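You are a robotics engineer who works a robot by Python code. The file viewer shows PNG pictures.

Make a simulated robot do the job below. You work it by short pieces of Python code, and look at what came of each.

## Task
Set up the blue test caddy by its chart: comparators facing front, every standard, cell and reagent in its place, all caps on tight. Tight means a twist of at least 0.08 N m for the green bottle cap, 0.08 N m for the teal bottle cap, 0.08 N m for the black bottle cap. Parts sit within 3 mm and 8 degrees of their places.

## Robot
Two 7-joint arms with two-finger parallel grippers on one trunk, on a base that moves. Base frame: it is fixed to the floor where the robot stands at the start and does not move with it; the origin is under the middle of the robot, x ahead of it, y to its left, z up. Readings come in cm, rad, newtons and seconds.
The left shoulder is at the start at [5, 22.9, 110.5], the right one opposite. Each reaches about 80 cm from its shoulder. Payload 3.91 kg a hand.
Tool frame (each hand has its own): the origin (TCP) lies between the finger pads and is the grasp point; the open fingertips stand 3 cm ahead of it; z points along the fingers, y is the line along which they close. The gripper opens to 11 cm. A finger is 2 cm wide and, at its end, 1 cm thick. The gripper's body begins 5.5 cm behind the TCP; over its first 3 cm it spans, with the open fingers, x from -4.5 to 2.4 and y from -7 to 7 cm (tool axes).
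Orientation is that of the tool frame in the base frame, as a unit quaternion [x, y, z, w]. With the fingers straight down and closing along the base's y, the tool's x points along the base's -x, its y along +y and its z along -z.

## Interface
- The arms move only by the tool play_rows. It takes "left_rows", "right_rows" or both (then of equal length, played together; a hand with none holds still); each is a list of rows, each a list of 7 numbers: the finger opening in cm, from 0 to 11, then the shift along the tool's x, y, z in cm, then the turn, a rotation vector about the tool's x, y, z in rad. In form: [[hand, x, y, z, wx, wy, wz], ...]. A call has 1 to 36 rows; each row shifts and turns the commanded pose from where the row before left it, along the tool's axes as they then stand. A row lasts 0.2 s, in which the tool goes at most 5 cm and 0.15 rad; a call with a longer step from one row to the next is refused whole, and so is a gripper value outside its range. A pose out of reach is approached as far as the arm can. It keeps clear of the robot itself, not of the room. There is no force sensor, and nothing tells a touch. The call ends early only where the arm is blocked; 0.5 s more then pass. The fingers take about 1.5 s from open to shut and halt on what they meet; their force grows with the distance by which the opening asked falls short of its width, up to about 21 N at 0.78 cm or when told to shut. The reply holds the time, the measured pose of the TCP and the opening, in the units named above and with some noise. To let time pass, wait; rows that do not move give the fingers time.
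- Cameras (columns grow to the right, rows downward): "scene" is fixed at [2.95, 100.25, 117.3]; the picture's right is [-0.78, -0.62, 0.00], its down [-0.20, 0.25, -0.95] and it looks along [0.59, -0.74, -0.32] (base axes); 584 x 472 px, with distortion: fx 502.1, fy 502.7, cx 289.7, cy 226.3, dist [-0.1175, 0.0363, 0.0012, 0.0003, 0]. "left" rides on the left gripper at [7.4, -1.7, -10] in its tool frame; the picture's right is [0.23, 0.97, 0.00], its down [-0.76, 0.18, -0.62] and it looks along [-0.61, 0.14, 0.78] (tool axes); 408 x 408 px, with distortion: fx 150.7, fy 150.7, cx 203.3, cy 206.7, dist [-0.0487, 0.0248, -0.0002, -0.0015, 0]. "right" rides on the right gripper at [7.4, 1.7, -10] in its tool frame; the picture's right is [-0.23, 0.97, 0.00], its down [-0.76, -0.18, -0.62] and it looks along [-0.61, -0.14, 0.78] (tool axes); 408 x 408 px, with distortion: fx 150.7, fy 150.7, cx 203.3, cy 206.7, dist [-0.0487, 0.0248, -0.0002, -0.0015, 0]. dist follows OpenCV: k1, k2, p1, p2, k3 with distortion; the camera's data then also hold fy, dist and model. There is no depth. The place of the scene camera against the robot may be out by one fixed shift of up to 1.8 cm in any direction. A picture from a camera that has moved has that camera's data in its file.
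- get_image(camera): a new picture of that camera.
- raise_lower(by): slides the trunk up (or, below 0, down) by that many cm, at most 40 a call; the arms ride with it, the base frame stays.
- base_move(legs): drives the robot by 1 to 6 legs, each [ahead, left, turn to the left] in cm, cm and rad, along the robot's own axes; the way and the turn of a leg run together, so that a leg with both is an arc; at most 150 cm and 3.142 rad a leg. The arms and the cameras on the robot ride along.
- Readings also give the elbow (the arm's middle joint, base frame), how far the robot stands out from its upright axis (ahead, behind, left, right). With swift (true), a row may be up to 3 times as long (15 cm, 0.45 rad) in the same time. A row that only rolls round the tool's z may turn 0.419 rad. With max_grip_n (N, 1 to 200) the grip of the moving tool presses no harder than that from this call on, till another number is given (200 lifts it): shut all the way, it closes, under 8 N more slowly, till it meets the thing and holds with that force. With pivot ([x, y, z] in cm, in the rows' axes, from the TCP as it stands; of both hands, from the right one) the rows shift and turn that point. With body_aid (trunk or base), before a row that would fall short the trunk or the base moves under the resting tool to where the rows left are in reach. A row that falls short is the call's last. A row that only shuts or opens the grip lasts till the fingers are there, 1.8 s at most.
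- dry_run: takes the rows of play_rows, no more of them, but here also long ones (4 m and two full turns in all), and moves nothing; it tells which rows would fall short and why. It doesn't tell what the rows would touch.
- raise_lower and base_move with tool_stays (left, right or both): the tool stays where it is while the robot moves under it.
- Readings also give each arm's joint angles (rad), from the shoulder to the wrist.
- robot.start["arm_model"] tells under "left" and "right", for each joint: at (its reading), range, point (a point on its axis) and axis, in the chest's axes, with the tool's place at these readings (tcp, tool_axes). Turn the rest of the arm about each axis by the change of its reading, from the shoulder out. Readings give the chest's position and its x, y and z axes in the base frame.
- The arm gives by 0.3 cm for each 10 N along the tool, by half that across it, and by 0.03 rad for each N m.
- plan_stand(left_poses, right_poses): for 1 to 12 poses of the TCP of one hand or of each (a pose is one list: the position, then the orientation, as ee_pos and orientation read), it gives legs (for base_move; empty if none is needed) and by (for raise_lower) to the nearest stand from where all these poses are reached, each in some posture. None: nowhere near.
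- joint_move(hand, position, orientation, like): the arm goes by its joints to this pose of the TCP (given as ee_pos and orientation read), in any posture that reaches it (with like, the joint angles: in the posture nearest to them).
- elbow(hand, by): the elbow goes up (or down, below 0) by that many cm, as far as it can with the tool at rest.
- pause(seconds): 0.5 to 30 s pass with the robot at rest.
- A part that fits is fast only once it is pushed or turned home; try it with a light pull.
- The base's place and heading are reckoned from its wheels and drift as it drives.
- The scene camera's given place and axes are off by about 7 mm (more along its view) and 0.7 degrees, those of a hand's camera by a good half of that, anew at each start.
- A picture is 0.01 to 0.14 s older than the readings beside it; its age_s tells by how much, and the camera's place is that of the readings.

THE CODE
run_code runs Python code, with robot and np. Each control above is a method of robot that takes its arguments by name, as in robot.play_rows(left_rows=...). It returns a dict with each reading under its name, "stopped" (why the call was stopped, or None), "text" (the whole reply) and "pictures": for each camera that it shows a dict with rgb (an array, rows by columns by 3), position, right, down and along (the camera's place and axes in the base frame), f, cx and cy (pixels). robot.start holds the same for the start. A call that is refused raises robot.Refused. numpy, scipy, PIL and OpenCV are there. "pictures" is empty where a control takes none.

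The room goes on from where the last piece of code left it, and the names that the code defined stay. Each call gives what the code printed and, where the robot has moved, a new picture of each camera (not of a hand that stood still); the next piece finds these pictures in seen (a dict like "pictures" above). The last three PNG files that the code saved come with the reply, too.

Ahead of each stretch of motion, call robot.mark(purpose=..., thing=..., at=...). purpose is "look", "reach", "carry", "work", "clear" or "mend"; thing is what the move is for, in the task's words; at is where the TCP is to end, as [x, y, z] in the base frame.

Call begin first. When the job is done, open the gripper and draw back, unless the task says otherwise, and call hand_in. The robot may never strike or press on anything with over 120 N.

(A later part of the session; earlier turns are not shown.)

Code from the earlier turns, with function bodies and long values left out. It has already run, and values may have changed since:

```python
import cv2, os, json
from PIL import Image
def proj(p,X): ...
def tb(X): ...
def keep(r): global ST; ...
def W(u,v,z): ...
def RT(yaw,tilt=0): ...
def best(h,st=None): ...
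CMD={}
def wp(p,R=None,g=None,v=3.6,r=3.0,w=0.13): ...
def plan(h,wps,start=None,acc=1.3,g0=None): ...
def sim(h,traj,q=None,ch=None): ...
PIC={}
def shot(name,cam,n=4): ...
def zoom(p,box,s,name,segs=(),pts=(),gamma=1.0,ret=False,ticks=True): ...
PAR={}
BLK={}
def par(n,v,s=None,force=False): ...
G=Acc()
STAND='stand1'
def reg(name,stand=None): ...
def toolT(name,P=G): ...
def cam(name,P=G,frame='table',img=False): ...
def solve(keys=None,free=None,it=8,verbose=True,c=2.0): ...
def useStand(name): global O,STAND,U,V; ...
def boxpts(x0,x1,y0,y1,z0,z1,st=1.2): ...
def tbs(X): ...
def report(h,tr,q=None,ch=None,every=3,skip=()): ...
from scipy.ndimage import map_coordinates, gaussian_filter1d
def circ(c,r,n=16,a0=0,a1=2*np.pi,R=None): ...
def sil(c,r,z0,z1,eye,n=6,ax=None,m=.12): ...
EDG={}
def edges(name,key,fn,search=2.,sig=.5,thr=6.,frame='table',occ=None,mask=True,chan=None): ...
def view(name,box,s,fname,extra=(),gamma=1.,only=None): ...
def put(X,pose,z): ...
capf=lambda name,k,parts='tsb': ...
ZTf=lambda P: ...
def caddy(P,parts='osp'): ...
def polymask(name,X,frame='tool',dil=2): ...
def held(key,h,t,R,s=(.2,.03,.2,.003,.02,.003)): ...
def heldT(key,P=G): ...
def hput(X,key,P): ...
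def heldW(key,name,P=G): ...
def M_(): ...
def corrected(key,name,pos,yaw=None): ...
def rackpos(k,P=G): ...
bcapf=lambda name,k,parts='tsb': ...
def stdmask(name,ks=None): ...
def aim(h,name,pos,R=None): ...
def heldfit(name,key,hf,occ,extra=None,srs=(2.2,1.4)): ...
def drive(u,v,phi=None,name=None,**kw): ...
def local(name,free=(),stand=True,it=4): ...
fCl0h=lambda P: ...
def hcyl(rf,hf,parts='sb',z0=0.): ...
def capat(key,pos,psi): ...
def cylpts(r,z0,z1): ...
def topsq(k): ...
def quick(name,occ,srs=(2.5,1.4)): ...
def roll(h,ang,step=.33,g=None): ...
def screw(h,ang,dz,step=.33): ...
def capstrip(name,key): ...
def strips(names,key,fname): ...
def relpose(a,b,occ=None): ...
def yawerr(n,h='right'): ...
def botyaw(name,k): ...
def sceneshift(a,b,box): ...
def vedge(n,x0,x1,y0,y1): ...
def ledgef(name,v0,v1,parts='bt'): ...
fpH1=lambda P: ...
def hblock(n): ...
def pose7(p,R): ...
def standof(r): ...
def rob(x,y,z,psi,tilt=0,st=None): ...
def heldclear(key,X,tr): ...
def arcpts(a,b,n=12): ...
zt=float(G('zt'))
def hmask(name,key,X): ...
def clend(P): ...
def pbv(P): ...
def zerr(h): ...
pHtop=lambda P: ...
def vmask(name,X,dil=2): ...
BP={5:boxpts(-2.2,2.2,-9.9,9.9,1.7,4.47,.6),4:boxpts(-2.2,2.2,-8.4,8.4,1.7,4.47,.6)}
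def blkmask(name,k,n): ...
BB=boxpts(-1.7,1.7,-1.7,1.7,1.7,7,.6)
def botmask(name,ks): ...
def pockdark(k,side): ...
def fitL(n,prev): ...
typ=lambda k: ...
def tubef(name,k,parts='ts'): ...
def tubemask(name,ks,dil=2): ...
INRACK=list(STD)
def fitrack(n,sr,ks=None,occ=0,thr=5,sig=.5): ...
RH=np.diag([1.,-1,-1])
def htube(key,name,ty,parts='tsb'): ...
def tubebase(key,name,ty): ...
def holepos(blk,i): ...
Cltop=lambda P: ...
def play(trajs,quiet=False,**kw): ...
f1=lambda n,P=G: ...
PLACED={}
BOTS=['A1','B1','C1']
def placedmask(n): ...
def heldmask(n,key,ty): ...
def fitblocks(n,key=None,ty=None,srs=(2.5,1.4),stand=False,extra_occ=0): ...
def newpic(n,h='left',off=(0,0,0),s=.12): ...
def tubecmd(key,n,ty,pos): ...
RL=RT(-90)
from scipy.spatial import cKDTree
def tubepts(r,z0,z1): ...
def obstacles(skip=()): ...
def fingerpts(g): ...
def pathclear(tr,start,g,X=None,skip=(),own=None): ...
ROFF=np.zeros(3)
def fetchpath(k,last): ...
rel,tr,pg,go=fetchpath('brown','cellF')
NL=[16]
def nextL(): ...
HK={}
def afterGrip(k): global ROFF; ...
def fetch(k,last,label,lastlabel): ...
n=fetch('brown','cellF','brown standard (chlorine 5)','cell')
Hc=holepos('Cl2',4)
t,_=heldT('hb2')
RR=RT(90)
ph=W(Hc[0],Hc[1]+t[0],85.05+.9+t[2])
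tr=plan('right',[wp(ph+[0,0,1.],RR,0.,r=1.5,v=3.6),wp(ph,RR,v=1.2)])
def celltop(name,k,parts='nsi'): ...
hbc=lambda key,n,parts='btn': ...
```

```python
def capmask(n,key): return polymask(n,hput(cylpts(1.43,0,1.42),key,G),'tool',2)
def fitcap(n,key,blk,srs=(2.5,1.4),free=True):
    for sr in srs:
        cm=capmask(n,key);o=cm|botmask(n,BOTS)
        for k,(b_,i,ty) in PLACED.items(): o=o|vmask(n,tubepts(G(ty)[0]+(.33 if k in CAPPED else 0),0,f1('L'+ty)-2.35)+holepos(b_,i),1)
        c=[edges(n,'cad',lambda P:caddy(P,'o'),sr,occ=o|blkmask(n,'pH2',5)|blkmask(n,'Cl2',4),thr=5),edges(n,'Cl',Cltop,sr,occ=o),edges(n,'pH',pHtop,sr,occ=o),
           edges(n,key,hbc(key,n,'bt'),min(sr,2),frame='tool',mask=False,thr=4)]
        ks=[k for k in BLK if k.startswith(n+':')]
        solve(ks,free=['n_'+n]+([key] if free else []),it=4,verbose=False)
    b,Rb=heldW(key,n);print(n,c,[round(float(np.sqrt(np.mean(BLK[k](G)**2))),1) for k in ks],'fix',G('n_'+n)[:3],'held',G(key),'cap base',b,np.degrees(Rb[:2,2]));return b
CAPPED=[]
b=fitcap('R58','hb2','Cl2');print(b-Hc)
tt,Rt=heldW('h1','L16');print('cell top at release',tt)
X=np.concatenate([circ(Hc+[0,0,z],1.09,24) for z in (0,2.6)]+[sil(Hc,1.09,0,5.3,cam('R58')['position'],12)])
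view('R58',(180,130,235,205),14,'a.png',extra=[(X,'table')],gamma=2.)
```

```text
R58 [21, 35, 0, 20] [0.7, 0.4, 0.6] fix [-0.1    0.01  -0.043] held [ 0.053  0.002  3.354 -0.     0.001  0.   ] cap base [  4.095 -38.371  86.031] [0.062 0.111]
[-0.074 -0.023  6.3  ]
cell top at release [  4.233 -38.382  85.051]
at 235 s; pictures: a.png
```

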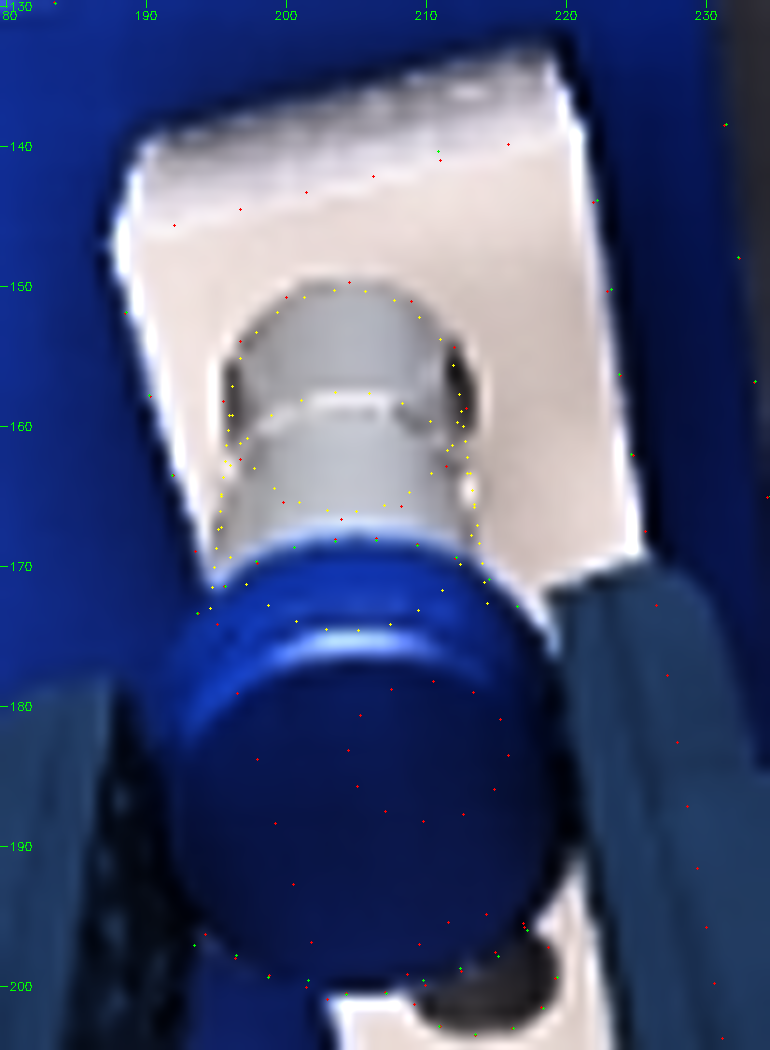

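```python
tgt=np.array([4.21,-38.37,85.05])
p1,R1=corrected('hb2','R58',tgt+[0,0,.4]);R1=CMD['right'][1]
z0=best('right')[0][2]-heldW('hb2','R58')[0][2]
capz=lambda h:best(h)[0][2]-z0
play({'right':[(p1,R1,0.),(p1-[0,0,.3],R1,0.),(p1-[0,0,.65],R1,0.),(p1-[0,0,1.],R1,0.)]});print('cap bottom z',capz('right'),'commanded',85.45-1.0)
```

```text
right t=235.8 tcp [  4.339 -38.256  87.782] yaw/tilt/roll [89.7  0.   0.1] gap 2.78 | err [0.055 0.039 0.057] [-0.  2. -5.] | elbow [ -2. -68. 107.] q [1.354, 0.937, -1.511, 2.374, 1.4, -1.583, -0.131] chest z 111.01
cap bottom z 84.38464285367215 commanded 84.45
at 236 s; pictures: scene, right
```

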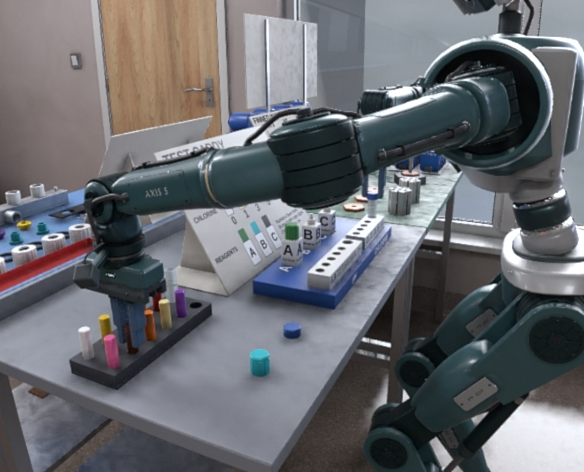

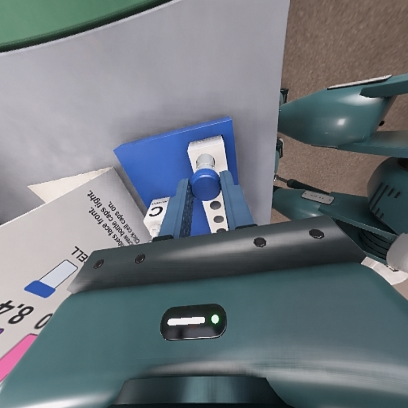

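```python
robot.mark(purpose='work',thing='blue cell cap',at=[float(x) for x in p1-[0,0,1.6]])
prof=[]
for d in (1.3,1.6,1.9,2.2):
    play({'right':[(p1-[0,0,d],R1,0.)]},quiet=True);e=zerr('right');prof.append((85.45-d,capz('right'),e));print(np.round(prof[-1],2),ST['right_finger_gap'],ST['clock'])
    if e>.6: break
newpic('R59','right',off=G('n_R58')[:3],s=.15);b=fitcap('R59','hb2','Cl2',free=False)
view('R59',(170,130,245,215),11,'a.png')
```

```text
[84.15 84.22  0.19] 2.78 236.3
[83.85 84.08  0.35] 2.78 236.7
[83.55 84.02  0.59] 2.8 237.4
[83.25 83.79  0.67] 2.72 237.9
R59 [20, 34, 0, 12] [0.4, 0.6, 1.8] fix [-0.023 -0.087  0.006] held [ 0.053  0.002  3.354 -0.     0.001  0.   ] cap base [  4.208 -38.327  83.843] [-0.184 -0.095]
at 238 s; pictures: scene, right, a.png
```

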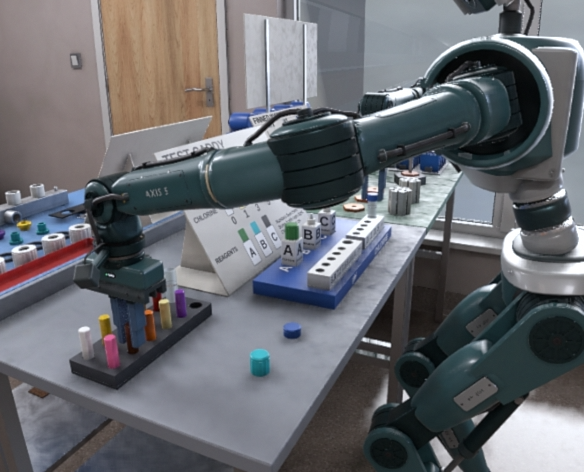

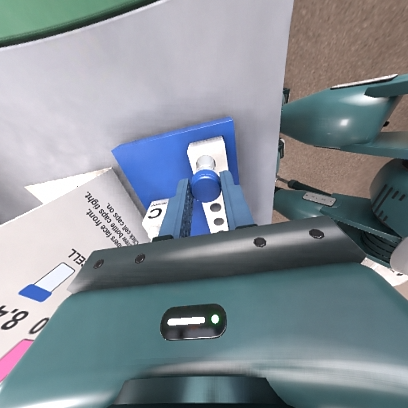

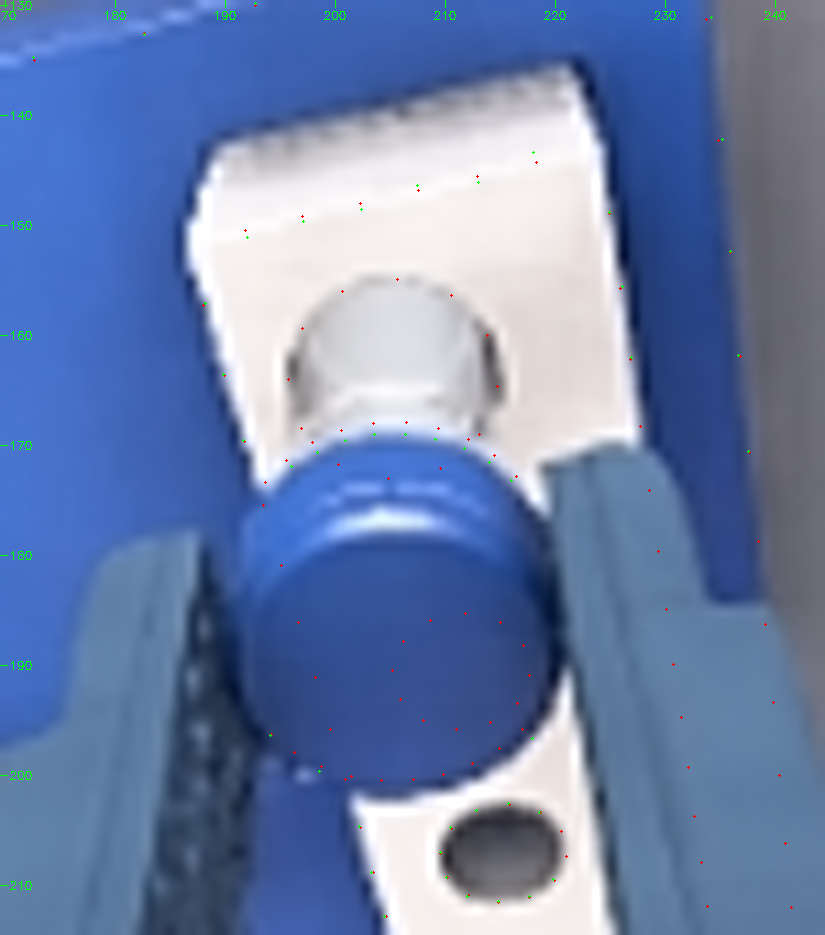

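```python
shot('S18','scene',6);reg('S18','stand0')
pu=p1-[0,0,.85]
play({'right':[(p1-[0,0,1.65],R1,0.),(p1-[0,0,1.2],R1,0.),(pu,R1,0.),(pu,R1,0.),(pu,R1,0.)]});print(capz('right'))
newpic('R60','right',off=G('n_R58')[:3],s=.15);shot('S19','scene',6);reg('S19','stand0')
bx=(180,140,235,210)
a=[zoom(PIC[n],bx,10,None,gamma=1.8) for n in ('R59','R60')]
bs=(355,175,395,231);s=[cv2.resize(zoom(PIC[n],bs,12,None),(550,700)) for n in ('S18','S19')]
Image.fromarray(np.vstack([np.hstack(a),np.hstack(s)])).save('a.png')
```

```text
right t=238.9 tcp [  4.241 -38.23   87.88 ] yaw/tilt/roll [89.8 -0.  -0. ] gap 2.74 | err [-0.044  0.065  0.005] [-1. -1. -3.] | elbow [ -2. -68. 107.] q [1.353, 0.937, -1.504, 2.377, 1.403, -1.588, -0.129] chest z 110.9
84.48332207419156
at 239 s; pictures: scene, right, a.png
```

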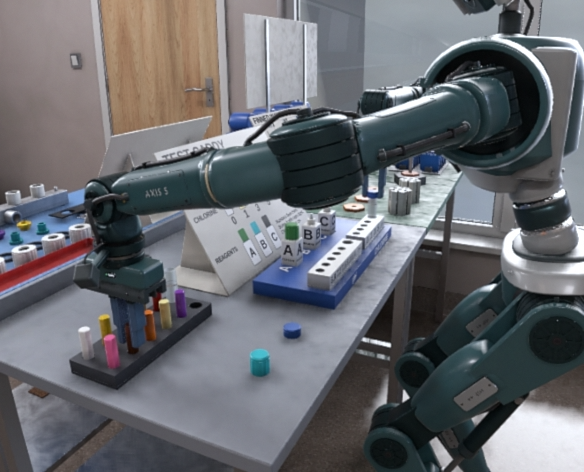

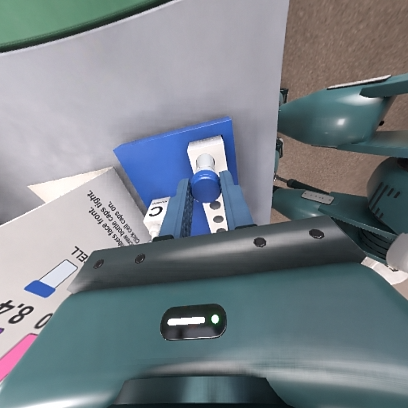

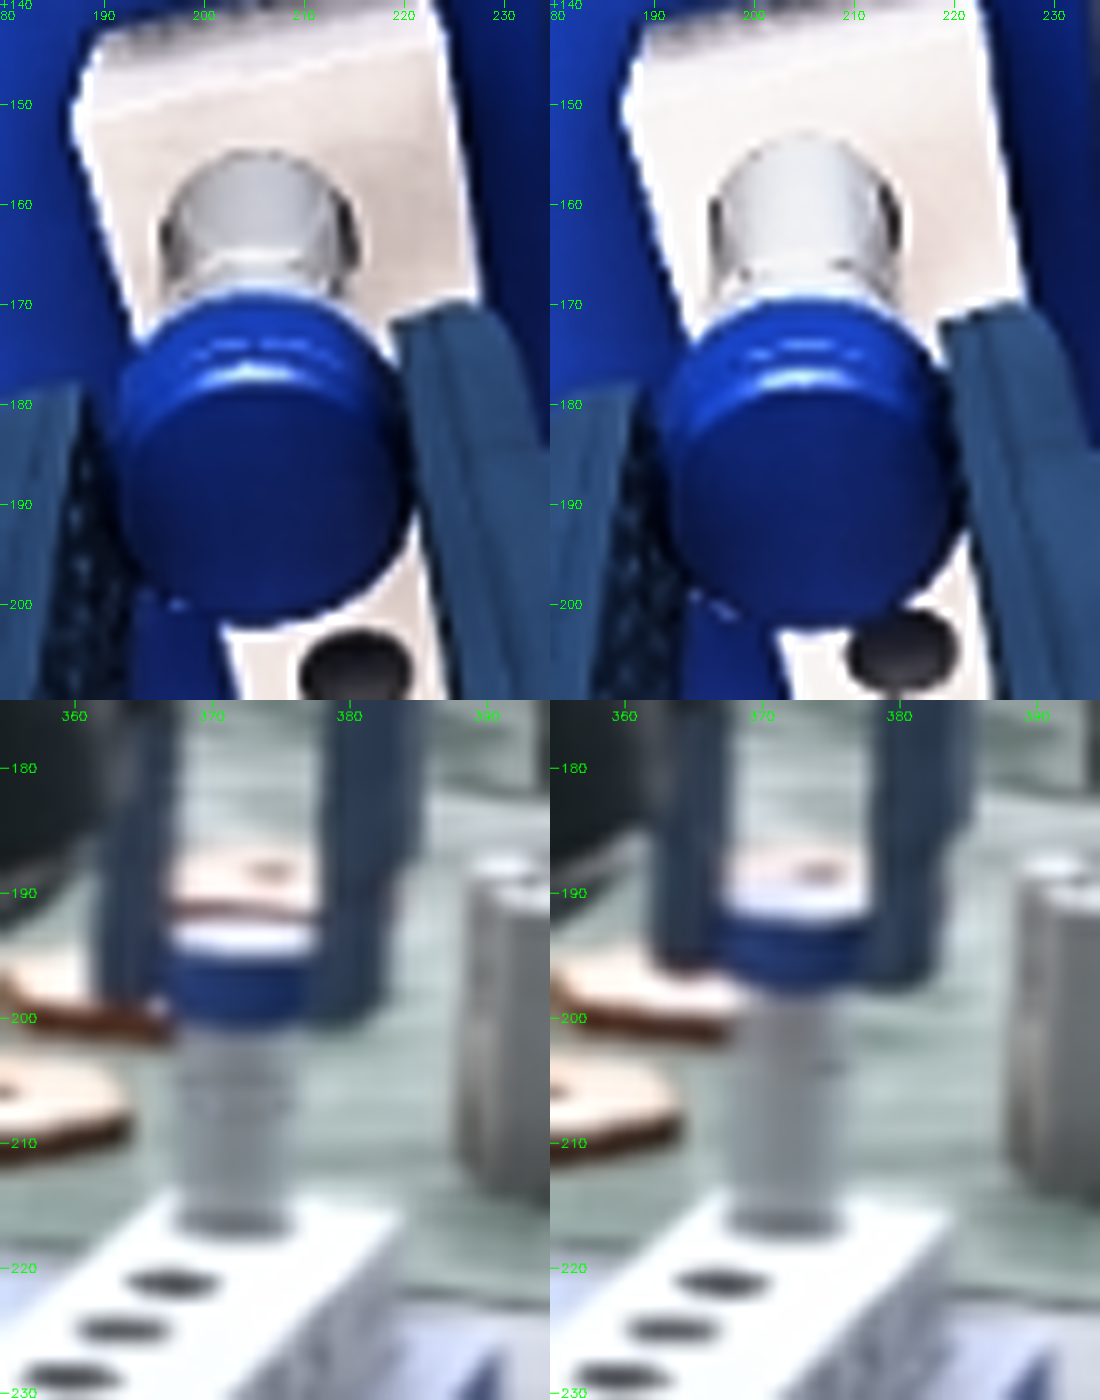

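```python
g0=G('hb2').copy();held('hb2b','right',g0[:3],RH,s=(.02,.02,.4,.002,.003,.003))
for sr in (3,1.5):
    edges('R60','hb2b',hbc('hb2b','R60','bt'),sr,frame='tool',mask=False,thr=4);solve(['R60:hb2b'],free=['hb2b'],it=4,verbose=False)
slip=g0[2]-G('hb2b')[2];print('slip',slip,G('hb2b'));BLK.pop('R59:hb2')
robot.mark(purpose='work',thing='blue cell cap',at=[float(x) for x in p1-[0,0,1.7]])
for d in (1.45,1.75,2.05):
    play({'right':[(p1-[0,0,d],R1,0.)]},quiet=True);e=zerr('right');print(np.round([capz('right')-e+slip,capz('right')+slip,e],2),ST['right_finger_gap'])
    if e>.45: break
```

```text
slip 0.31491625822525693 [ 0.055  0.003  3.039  0.     0.    -0.   ]
[84.19 84.24  0.04] 2.74
[83.89 84.11  0.22] 2.74
[83.59 84.09  0.5 ] 2.74
at 240 s; pictures: scene, right
```

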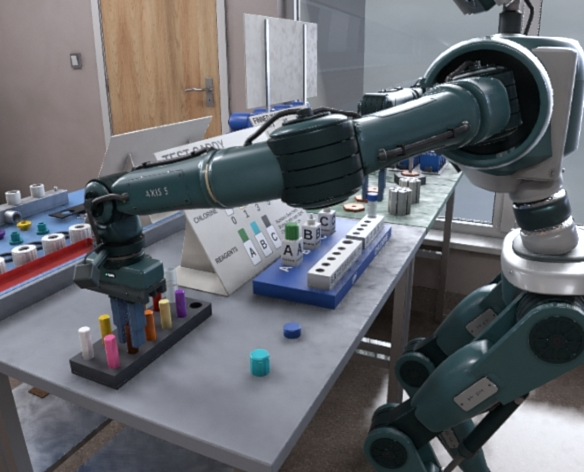

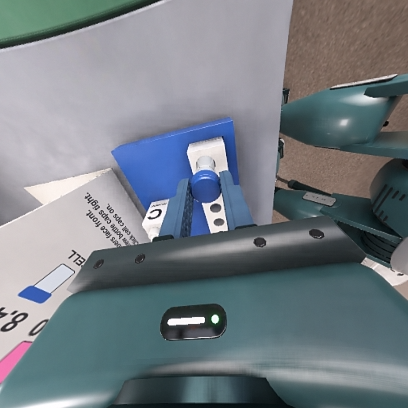

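```python
pc=CMD['right'][0];pr=pc+[0,0,.48];pt=pr+[0,0,1.9]
tipz=lambda:best('right')[0][2]-z0+3.354-3.0
play({'right':[(pr,R1,0.),(pr,R1,3.7),(pr+[0,0,1.],R1,3.7),(pt,R1,3.7),(pt,R1,0.)]});print(tipz())
for d in (.7,1.15,1.6):
    play({'right':[(pt-[0,0,d],R1,0.)]*2},quiet=True);e=zerr('right');print(np.round([tipz()-e,tipz(),e],2),ST['right_finger_gap'])
    if e>1.: break
shot('S20','scene',6);reg('S20','stand0');newpic('R61','right',off=G('n_R58')[:3],s=.15)
a=cv2.resize(zoom(PIC['R61'],bx,10,None,gamma=1.3),(550,700));s=cv2.resize(zoom(PIC['S20'],bs,12,None),(550,700));s0=cv2.resize(zoom(PIC['S18'],bs,12,None),(550,700))
Image.fromarray(np.hstack([a,s,s0])).save('a.png')
```

```text
right t=242.3 tcp [  4.226 -38.292  89.1  ] yaw/tilt/roll [89.8 -0.  -0.2] gap 0.01 | err [-0.058  0.003  0.045] [ 0. -3. -3.] | elbow [ -1. -68. 107.] q [1.374, 0.941, -1.477, 2.386, 1.442, -1.611, -0.126] chest z 110.9
86.05671463154324
[85.31 85.65  0.34] 0.01
[84.86 85.7   0.84] 0.01
[84.41 85.66  1.25] 0.01
at 244 s; pictures: scene, right, a.png
```

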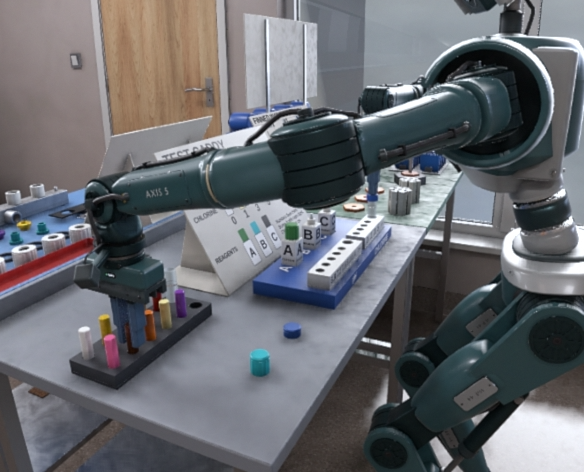

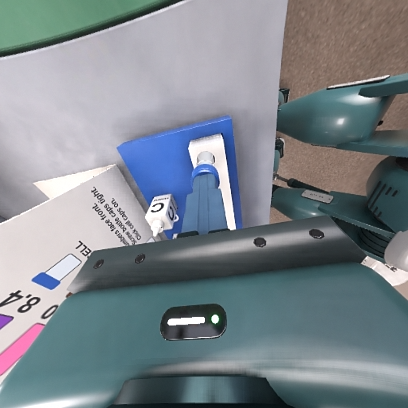

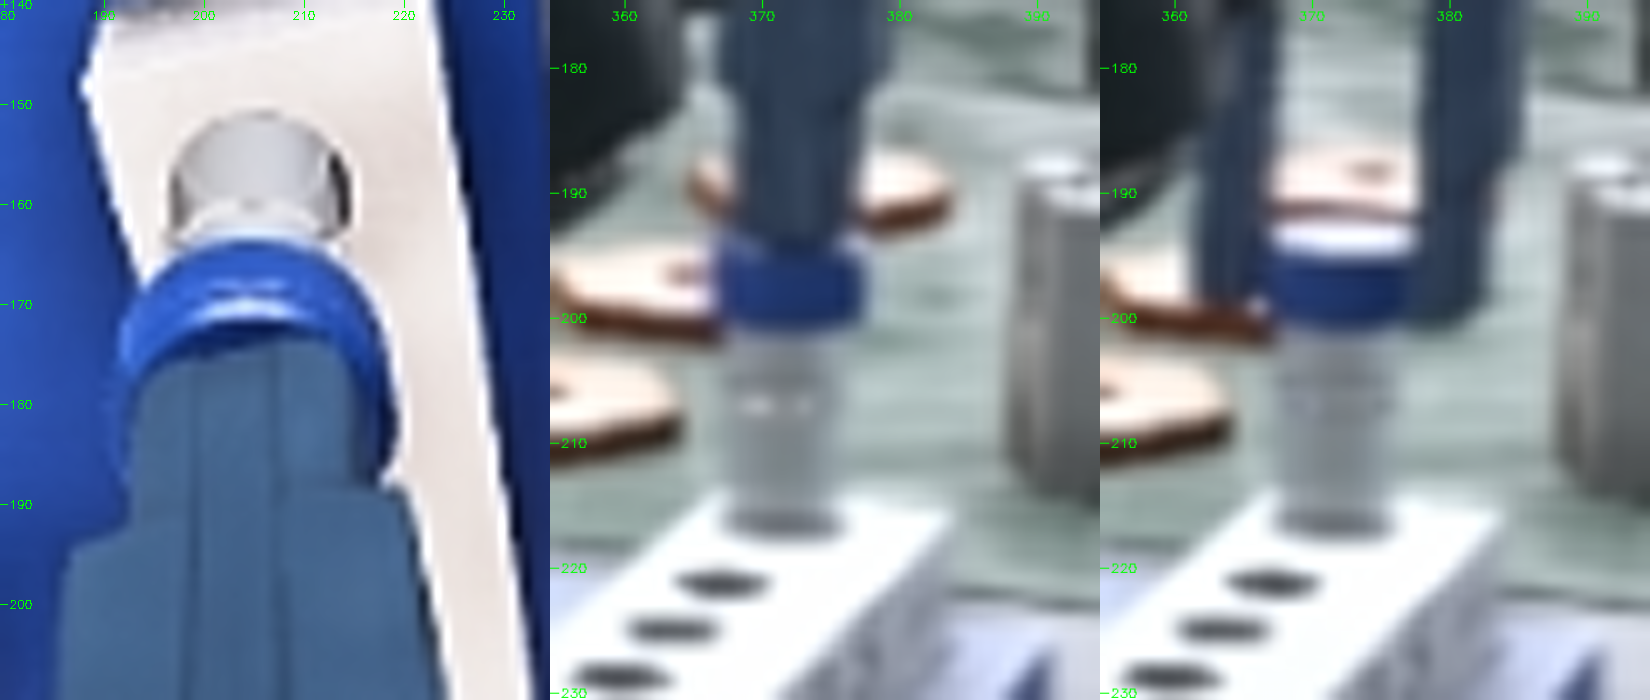

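```python
CAPPED.append('cellF')
pc=CMD['right'][0];ppark=W(5,-60,94)
tr=plan('right',[wp(pc+[0,0,4.5],RR,0.,v=2.5,r=2.5),wp(ppark,RR,6.,v=4.)]);report('right',tr,every=5)
robot.mark(purpose='clear',thing='blue cell cap',at=[float(x) for x in ppark]);play({'right':tr})
HOFF=np.array([-.03,-.1,0.])  # true less commanded place of the left hand over the comparators
def carrypath(k,blk,i):
    ty=typ(k);key=HK[k];t,_=heldT(key);L=f1('L'+ty);H=holepos(blk,i);p0=CMD['left'][0];t0=tb(p0)
    ph=W(*(H+[0,-t[0],.65+L+t[2]]-HOFF));th=tb(ph);X=hput(tubepts(G(ty)[0],-L,0),key,G)
    for lift in (4.6,6.,7.5,9.,10.5):
        zt_=max(th[2]+1.6,t0[2]+lift*.9)
        w=[wp(p0+[0,0,lift],RL,0.,v=2.,r=2.)]
        if H[1]<-9: w.append(wp(W(6,0,zt_),RL,v=4.4,r=8))
        w+=[wp(W(th[0],th[1],th[2]+1.6),RL,v=4.4,r=1.5),wp(ph,RL,v=1.2)]
        tr=plan('left',w);cl=pathclear(tr,p0,2*G(ty)[0],X,skip=[k])
        if cl[0]>.75: break
    return tr,ph,cl,lift
def hovercheck(k,blk,i):
    n=nextL();ty=typ(k);key=HK[k];H=holepos(blk,i)
    newpic(n,off=HOFF*.7);fitblocks(n,key,ty);b,Rb=tubebase(key,n,ty);print('bottom - hole',b-H,'tilt',np.degrees(Rb[:2,2]),'held',G(key))
    view(n,(165,100,255,220),9,'a.png');return n
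def carry(k,blk,i,label):
    tr,ph,cl,lift=carrypath(k,blk,i);e=max(e for q,e in sim('left',tr));print('clear',cl,'lift',lift,'ik',round(e,3),'rows',len(tr));assert cl[0]>.6 and e<.02
    robot.mark(purpose='carry',thing=label,at=[float(x) for x in ph-[0,0,3.]])
    play({'left':tr+[tr[-1]]*2},max_grip_n=12);return hovercheck(k,blk,i)
n=carry('brown','Cl2',3,'brown standard (chlorine 5)')
```

```text
4 [  4.6 -46.8  92.8] [ 1.427  1.265 -1.389  2.392  1.576 -1.633 -0.444] 0.0 (19.8, 'grip/chart') [-10. -73. 110.]
  9 [  5. -60.  94.] [ 1.431  1.626 -1.367  2.215  1.617 -1.618 -0.977] 0.0 (25.5, 'grip/chart') [-21. -75. 111.]
  min clearance (17.5, 'grip/chart') max err 0.0
right t=246.3 tcp [  4.897 -60.062  94.135] yaw/tilt/roll [89.7  0.  -0.1] gap 5.98 | err [-0.103 -0.062  0.135] [ 1. -1. -5.] | elbow [-21. -75. 111.] q [1.396, 1.632, -1.307, 2.217, 1.634, -1.635, -0.974] chest z 110.59
clear (1.29, 'held', 'orange', 5) lift 7.5 ik 0.0 rows 23
left t=251.4 tcp [  4.16  -34.535  86.786] yaw/tilt/roll [-90.1   0.    0.1] gap 1.5 | err [-0.028 -0.099  0.101] [ 0. -1. -1.] | elbow [  8.  -5. 106.] q [1.407, -0.154, -1.59, 1.63, 1.407, -1.587, 0.208] chest z 110.59
L18 edges [28, 75, 0, 26] rms [0.6, 0.3, 1.0] fix [-0.024 -0.065 -0.081]
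bottom - hole [-0.01  -0.137  0.689] tilt [-0.166 -0.142] held [ 0.012 -0.006 -0.014 -0.001  0.002  0.   ]
at 251 s; pictures: scene, right, left, a.png
```

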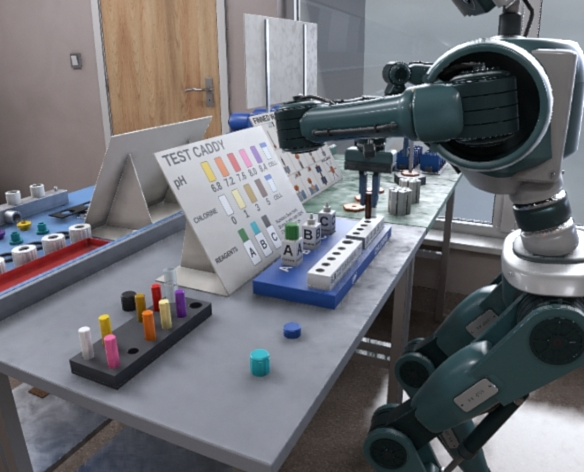

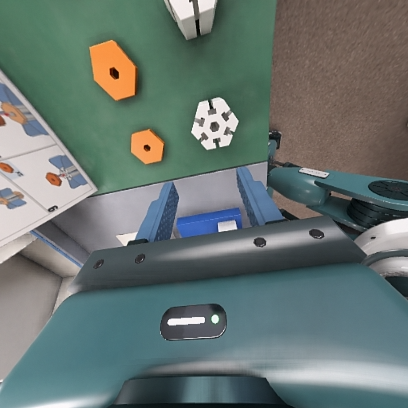

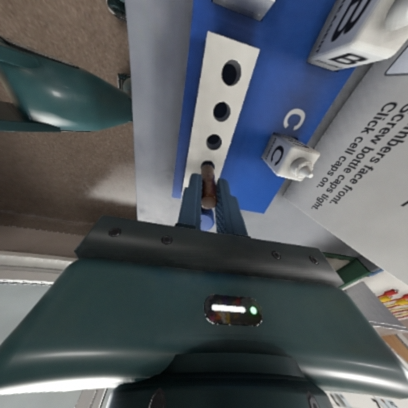

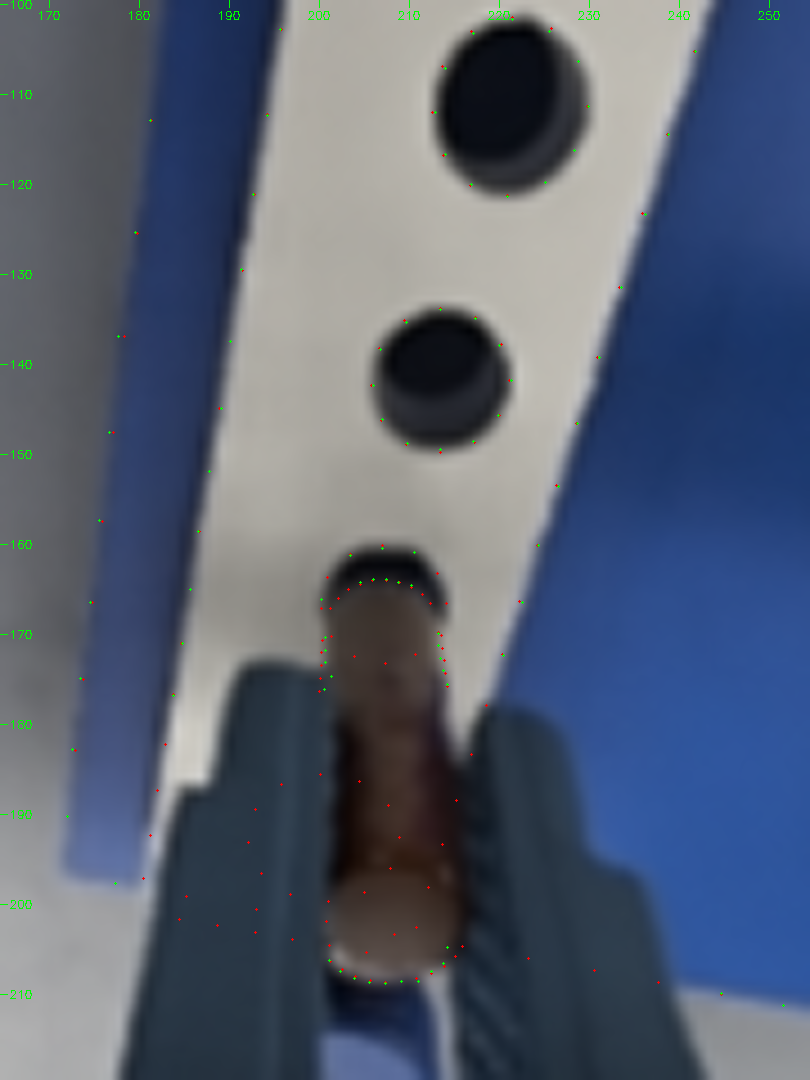

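```python
PAR['std']['v'][0]=.77
def insert(k,blk,i,n):
    global HOFF
    ty=typ(k);key=HK[k];H=holepos(blk,i);b,_=tubebase(key,n,ty)
    HOFF=.5*HOFF+.5*(toolT(n)[0]-tb(PIC[n]['cmd']['left'][0]))
    p1,_=tubecmd(key,n,ty,H+[0,0,.35]);e0=zerr('left')
    play({'left':[(p1,RL,0.),(p1-[0,0,.4],RL,0.),(p1-[0,0,.9],RL,0.)]},quiet=True);e=zerr('left');print('entry err',round(e,2),'before',round(e0,2))
    ok=e-max(0,min(e0,.1))<.19
    if ok:
        p3=p1-[0,0,.35+2.52];play({'left':plan('left',[wp(p3,RL,v=.7)])+[(p3,RL,0.)]*1})
    m=nextL();newpic(m,off=G('n_'+n)[:3]);fitblocks(m,extra_occ=heldmask(m,key,ty));b,Rb=tubebase(key,m,ty)
    edges(m,'top',htube(key,m,ty,'t'),3,frame='tool',mask=False,thr=3);r=BLK.pop(m+':top',None)
    print('bottom - hole',b-H,'top shift px',None if r is None else round(float(np.median(r(G)))*.5,2),'z err',round(zerr('left'),2))
    view(m,(165,100,255,220),9,'a.png',extra=[(htube(key,m,ty,'t')(G),'tool')])
    ok=ok and b[2]-H[2]<-2.2
    if ok: PLACED[k]=(blk,i,ty)
    return ok
fitblocks(n,'h_brown','std');print(tubebase('h_brown',n,'std')[0]-holepos('Cl2',3))
print(insert('brown','Cl2',3,n))
```

```text
L18 edges [28, 76, 0, 27] rms [0.6, 0.3, 0.8] fix [-0.023 -0.065 -0.082]
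[-0.015 -0.12   0.701]
entry err 0.11 before 0.1
left t=253.4 tcp [  4.205 -34.459  83.684] yaw/tilt/roll [-90.1  -0.1   0.1] gap 1.5 | err [ 0.002 -0.143  0.22 ] [ 1. -1. -2.] | elbow [  8.  -5. 104.] q [1.356, -0.15, -1.642, 1.611, 1.356, -1.543, 0.194] chest z 110.6
L19 edges [24, 72, 0] rms [0.8, 0.3] fix [ 0.008 -0.029 -0.027]
bottom - hole [ 0.067 -0.001 -2.346] top shift px 0.74 z err 0.22
True
at 253 s; pictures: scene, left, a.png
```

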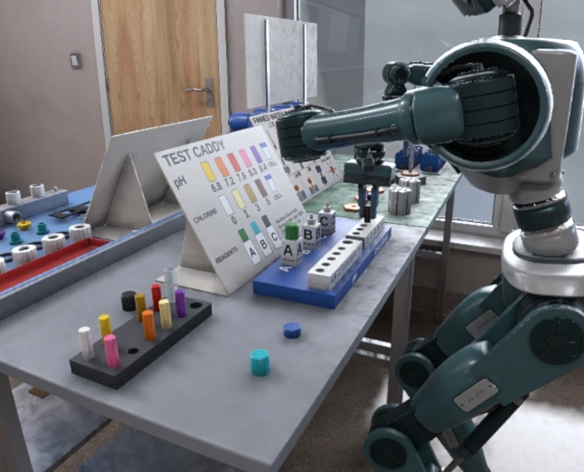

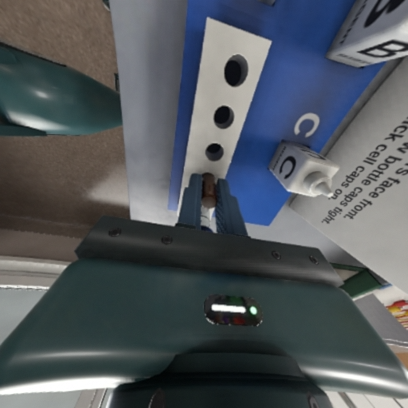

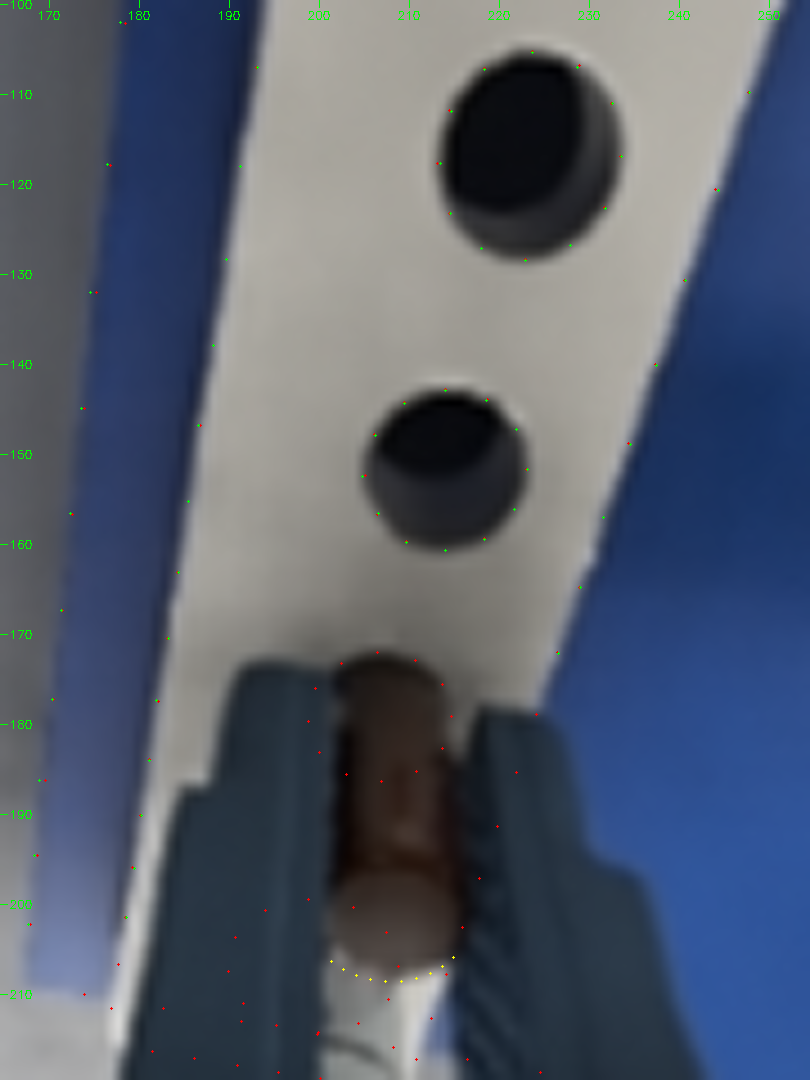

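```python
n0=fetch('amber','brown','amber standard (chlorine 3)','brown standard (chlorine 5)')
view(n0,(150,110,270,230),7,'b.png',extra=[(htube('h_amber',n0,'std','tn')(G),'tool')])
assert 1.4<ST['left_finger_gap']<1.65
n=carry('amber','Cl2',2,'amber standard (chlorine 3)')
```

```text
clear (0.85, 'hand', 'amber', 18) ik 0.0
left t=260.1 tcp [26.454 19.888 80.865] yaw/tilt/roll [-90.3   0.1   0.2] gap 1.52 | err [ 0.156 -0.182  0.034] [-0. -3. -5.] | elbow [ -2.  26. 106.] q [1.347, 0.951, -1.569, 1.222, 1.51, -1.353, -1.302] chest z 110.69
L20 (56, 13) fix [-0.224  0.181 -0.117] ROFF [-0.068 -0.001 -0.082] expected top [-0.028  0.041 -0.063] held [-0.086 -0.002 -0.063  0.     0.    -0.   ]
clear (1.25, 'held', 'purple', 6) lift 7.5 ik 0.0 rows 21
left t=264.8 tcp [  4.281 -31.293  86.568] yaw/tilt/roll [-90.2   0.1   0.1] gap 1.52 | err [ 0.091 -0.084 -0.04 ] [-1. -2. -4.] | elbow [  9.  -2. 106.] q [1.424, -0.049, -1.607, 1.749, 1.421, -1.566, 0.222] chest z 110.51
L21 edges [28, 55, 20, 22] rms [0.6, 0.5, 0.4, 1.2] fix [-0.031 -0.073  0.078]
bottom - hole [0.113 0.059 0.654] tilt [-0.2    0.069] held [ 0.006 -0.009 -0.039 -0.001  0.     0.   ]
at 265 s; pictures: scene, left, b.png, a.png
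```

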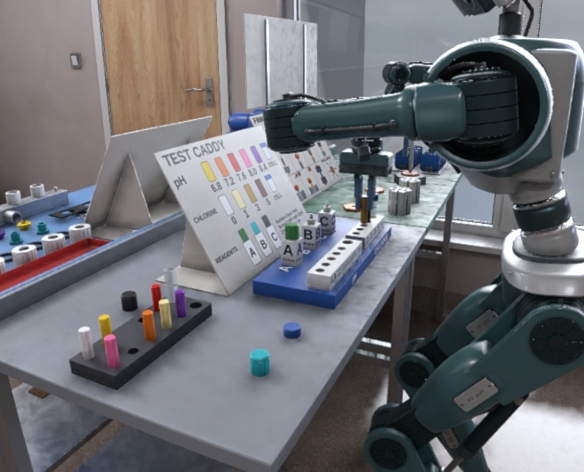

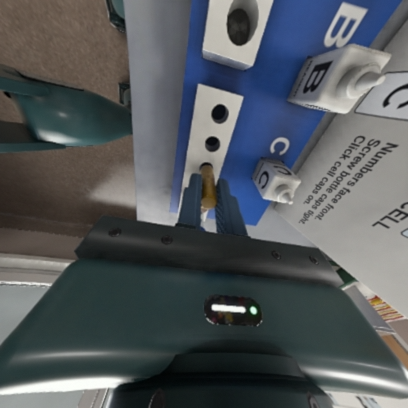

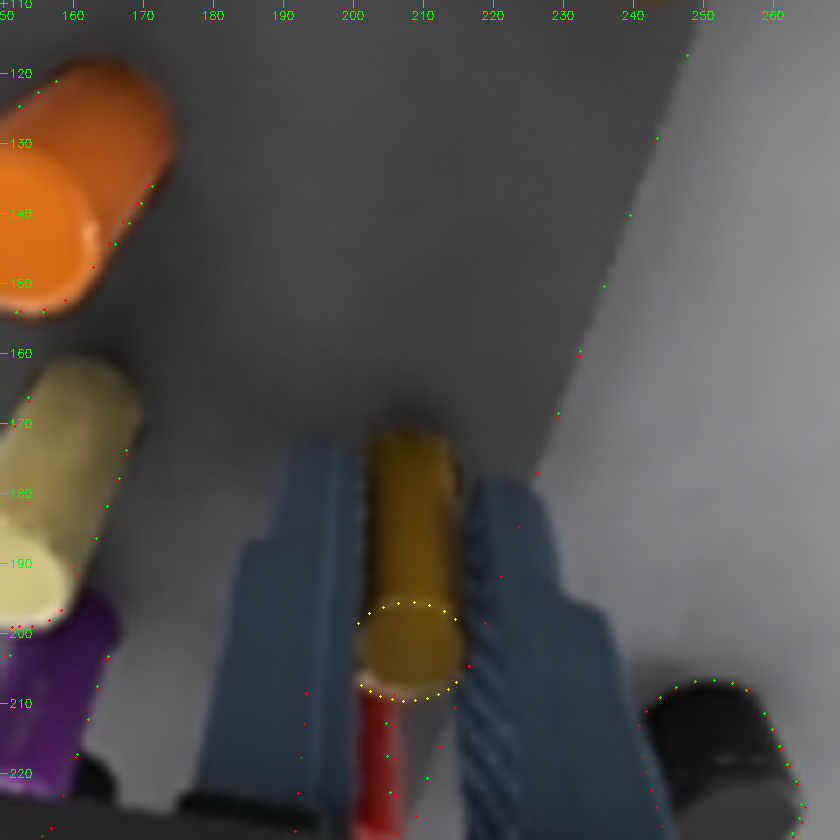

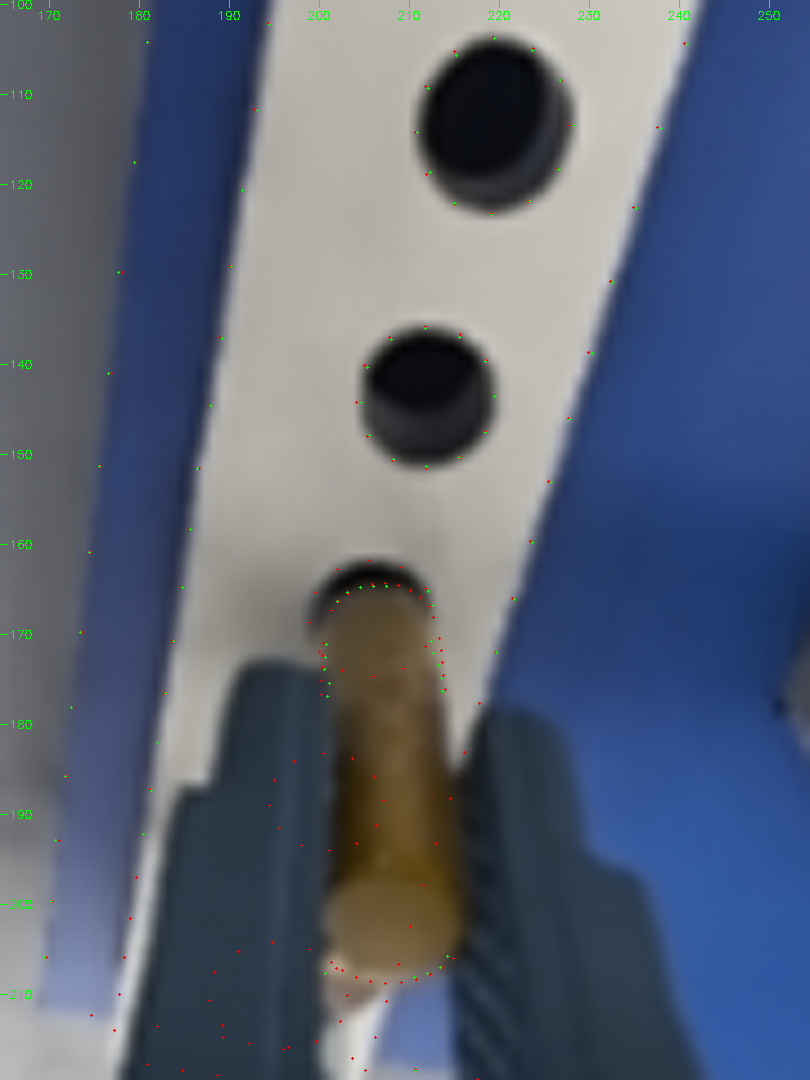

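```python
def fitblocks(n,key=None,ty=None,srs=(2.5,1.4),stand=False,extra_occ=0):
    for sr in srs:
        o=placedmask(n)|botmask(n,BOTS)|extra_occ
        if key: o=o|heldmask(n,key,ty)
        c=[edges(n,'cad',lambda P:caddy(P,'o'),sr,occ=o|blkmask(n,'pH2',5)|blkmask(n,'Cl2',4),thr=5),edges(n,'Cl',Cltop,sr,occ=o),edges(n,'pH',pHtop,sr,occ=o)]
        if key: c.append(edges(n,key,htube(key,n,ty,'tnsb' if ty=='cell' else 'sb'),min(sr,2),frame='tool',mask=False,thr=3))
        ks=[k for k in BLK if k.startswith(n+':') or (key and k.endswith(':'+key))]
        solve(ks+(['drift:'+STAND] if stand else []),free=['n_'+n]+([key] if key else [])+([STAND] if stand else []),it=4,verbose=False)
    if stand: useStand(STAND)
    print(n,'edges',c,'rms',[round(float(np.sqrt(np.mean(BLK[k](G)**2))),1) for k in ks],'fix',G('n_'+n)[:3])
fitblocks(n,'h_amber','std');print(tubebase('h_amber',n,'std')[0]-holepos('Cl2',2),G('h_amber'))
view(n,(190,150,225,185),20,'b.png')
print(insert('amber','Cl2',2,n))
```

```text
L21 edges [28, 55, 20, 14] rms [0.6, 0.5, 0.4, 1.6] fix [-0.031 -0.073  0.078]
[0.103 0.197 0.657] [ 0.121 -0.005 -0.042  0.001  0.004 -0.   ]
entry err 0.68 before -0.04
L22 edges [25, 52, 18] rms [0.6, 0.5, 0.5] fix [-0.121 -0.051 -0.019]
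bottom - hole [-0.046 -0.014  0.071] top shift px 0.0 z err 0.68
False
at 266 s; pictures: scene, left, b.png, a.png
```

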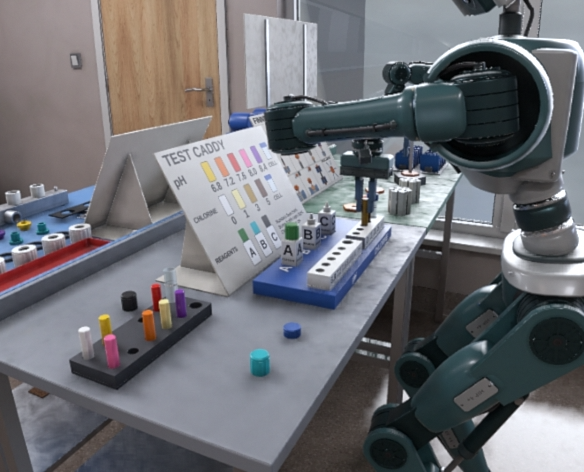

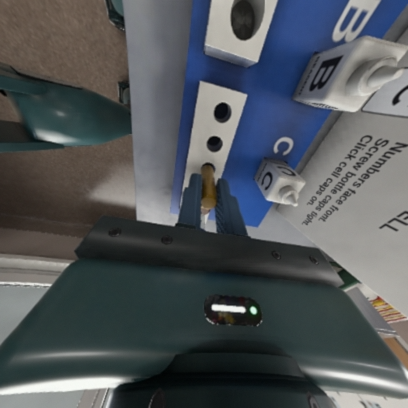

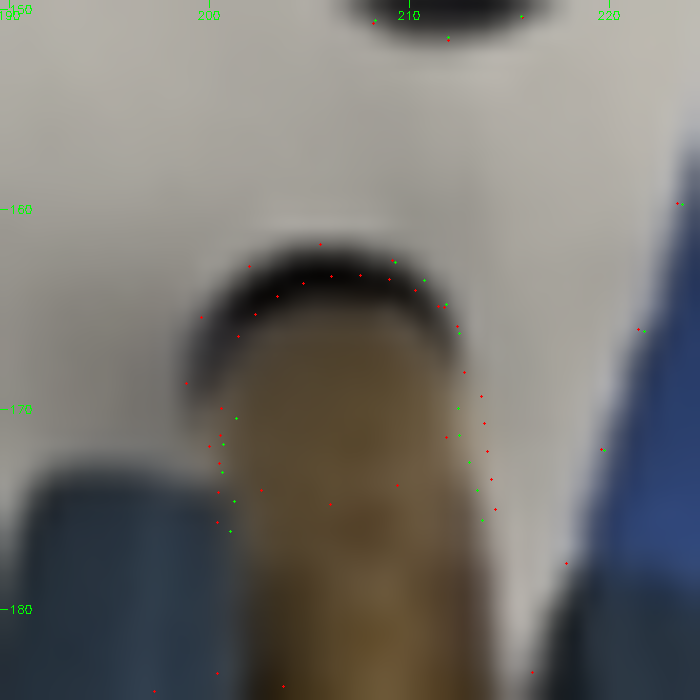

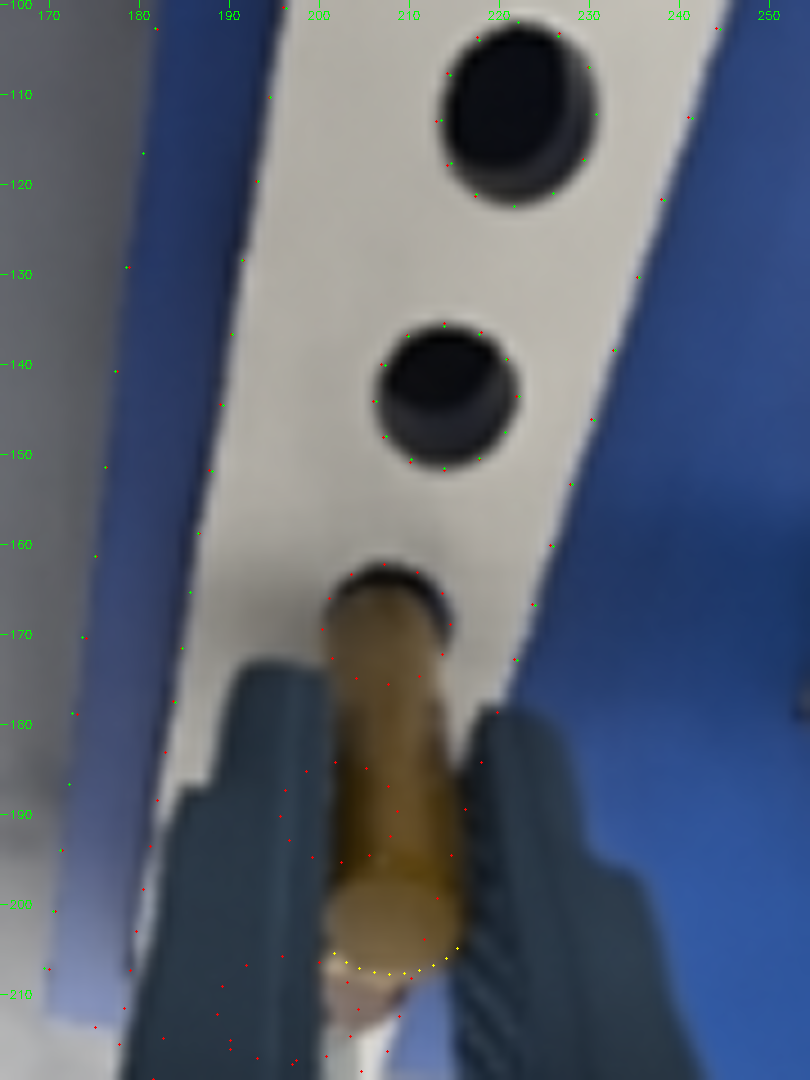

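```python
def bottomedge(n,key,ty,search=2.,sig=.35):
    "the held tube's bottom rim against the dark hole: only a dark-to-bright step toward the tube counts"
    p=PIC[n];c=cam(n,G,'tool')
    def fn(P):
        t,R=heldT(key,P);e=R.T@(cam(n,P,'tool')['position']-t);a=np.arctan2(e[1],e[0])
        return hput(circ([0,0,-f1('L'+ty,P)],P(ty)[0],9,a-.75,a+.75),key,P)
    X=fn(G);a=proj(c,X[:,0]).reshape(-1,2);b=proj(c,X[:,1]).reshape(-1,2);t=b-a;t/=np.linalg.norm(t,axis=1)[:,None];nr=np.c_[-t[:,1],t[:,0]]
    ctr=proj(c,hput(np.array([[0,0,-f1('L'+ty)]]),key,G)).ravel();nr*=np.sign(((ctr-a)*nr).sum(1))[:,None]
    s_=np.arange(-search-1.5,search+1.51,.125);img=p['f32'].max(2)
    Q=a[:,None]+nr[:,None]*s_[None,:,None];g=gaussian_filter1d(map_coordinates(img,[Q[...,1],Q[...,0]],order=3),3.,axis=1,order=1,mode='nearest')*8
    g[:,np.abs(s_)>search]=0;i=g.argmax(1);ok=g.max(1)>4;m=(a+nr*s_[i][:,None])[ok];n_=nr[ok];K=n+':'+key
    if ok.sum()<3: BLK.pop(K,None);return 0
    EDG[K]=(m,fn,'tool');BLK[K]=lambda P:np.sum((proj(cam(n,P,'tool'),fn(P)[ok,0]).reshape(-1,2)-m)*n_,1)/sig
    return int(ok.sum())
def fitblocks(n,key=None,ty=None,srs=(2.5,1.4),stand=False,extra_occ=0):
    for sr in srs:
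        o=placedmask(n)|botmask(n,BOTS)|extra_occ
        if key: o=o|heldmask(n,key,ty)
        c=[edges(n,'cad',lambda P:caddy(P,'o'),sr,occ=o|blkmask(n,'pH2',5)|blkmask(n,'Cl2',4),thr=5),edges(n,'Cl',Cltop,sr,occ=o),edges(n,'pH',pHtop,sr,occ=o)]
        if key: c.append(bottomedge(n,key,ty))
        ks=[k for k in BLK if k.startswith(n+':') or (key and k.endswith(':'+key))]
        solve(ks,free=['n_'+n]+([key] if key else []),it=4,verbose=False)
    print(n,'edges',c,'rms',[round(float(np.sqrt(np.mean(BLK[k](G)**2))),1) for k in ks],'fix',G('n_'+n)[:3])
held('h_amber','left',[-.028,0,-.063],RH,s=(.05,.015,.03,.002,.004,.001));BLK.pop('L21:h_amber')
del PLACED['brown']
held('h_brown','left',[.029,0,-.019],RH,s=(.05,.015,.03,.002,.004,.001));fitblocks('L18','h_brown','std');print('brown again',tubebase('h_brown','L18','std')[0]-holepos('Cl2',3),G('h_brown'));PLACED['brown']=('Cl2',3,'std')
for m in ('L21','L22'):
    fitblocks(m,'h_amber','std');print(tubebase('h_amber',m,'std')[0]-holepos('Cl2',2),G('h_amber'))
Image.fromarray(np.hstack([view(m,(190,150,225,185),16,None) for m in ('L18','L21','L22')])).save('a.png')
```

```text
L18 edges [28, 76, 0, 9] rms [0.6, 0.3, 0.5] fix [-0.023 -0.065 -0.082]
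brown again [-0.01  -0.129  0.692] [ 0.034 -0.002 -0.018  0.     0.    -0.   ]
L21 edges [28, 55, 20, 9] rms [0.6, 0.5, 0.4, 0.6] fix [-0.031 -0.073  0.078]
[0.101 0.049 0.672] [-0.008 -0.009 -0.056  0.001  0.001 -0.   ]
L22 edges [25, 52, 18, 9] rms [0.6, 0.5, 0.5, 0.7, 0.6] fix [-0.121 -0.051 -0.019]
[-0.036 -0.171  0.09 ] [-0.015 -0.001 -0.061  0.     0.    -0.   ]
at 266 s; pictures: a.png
```

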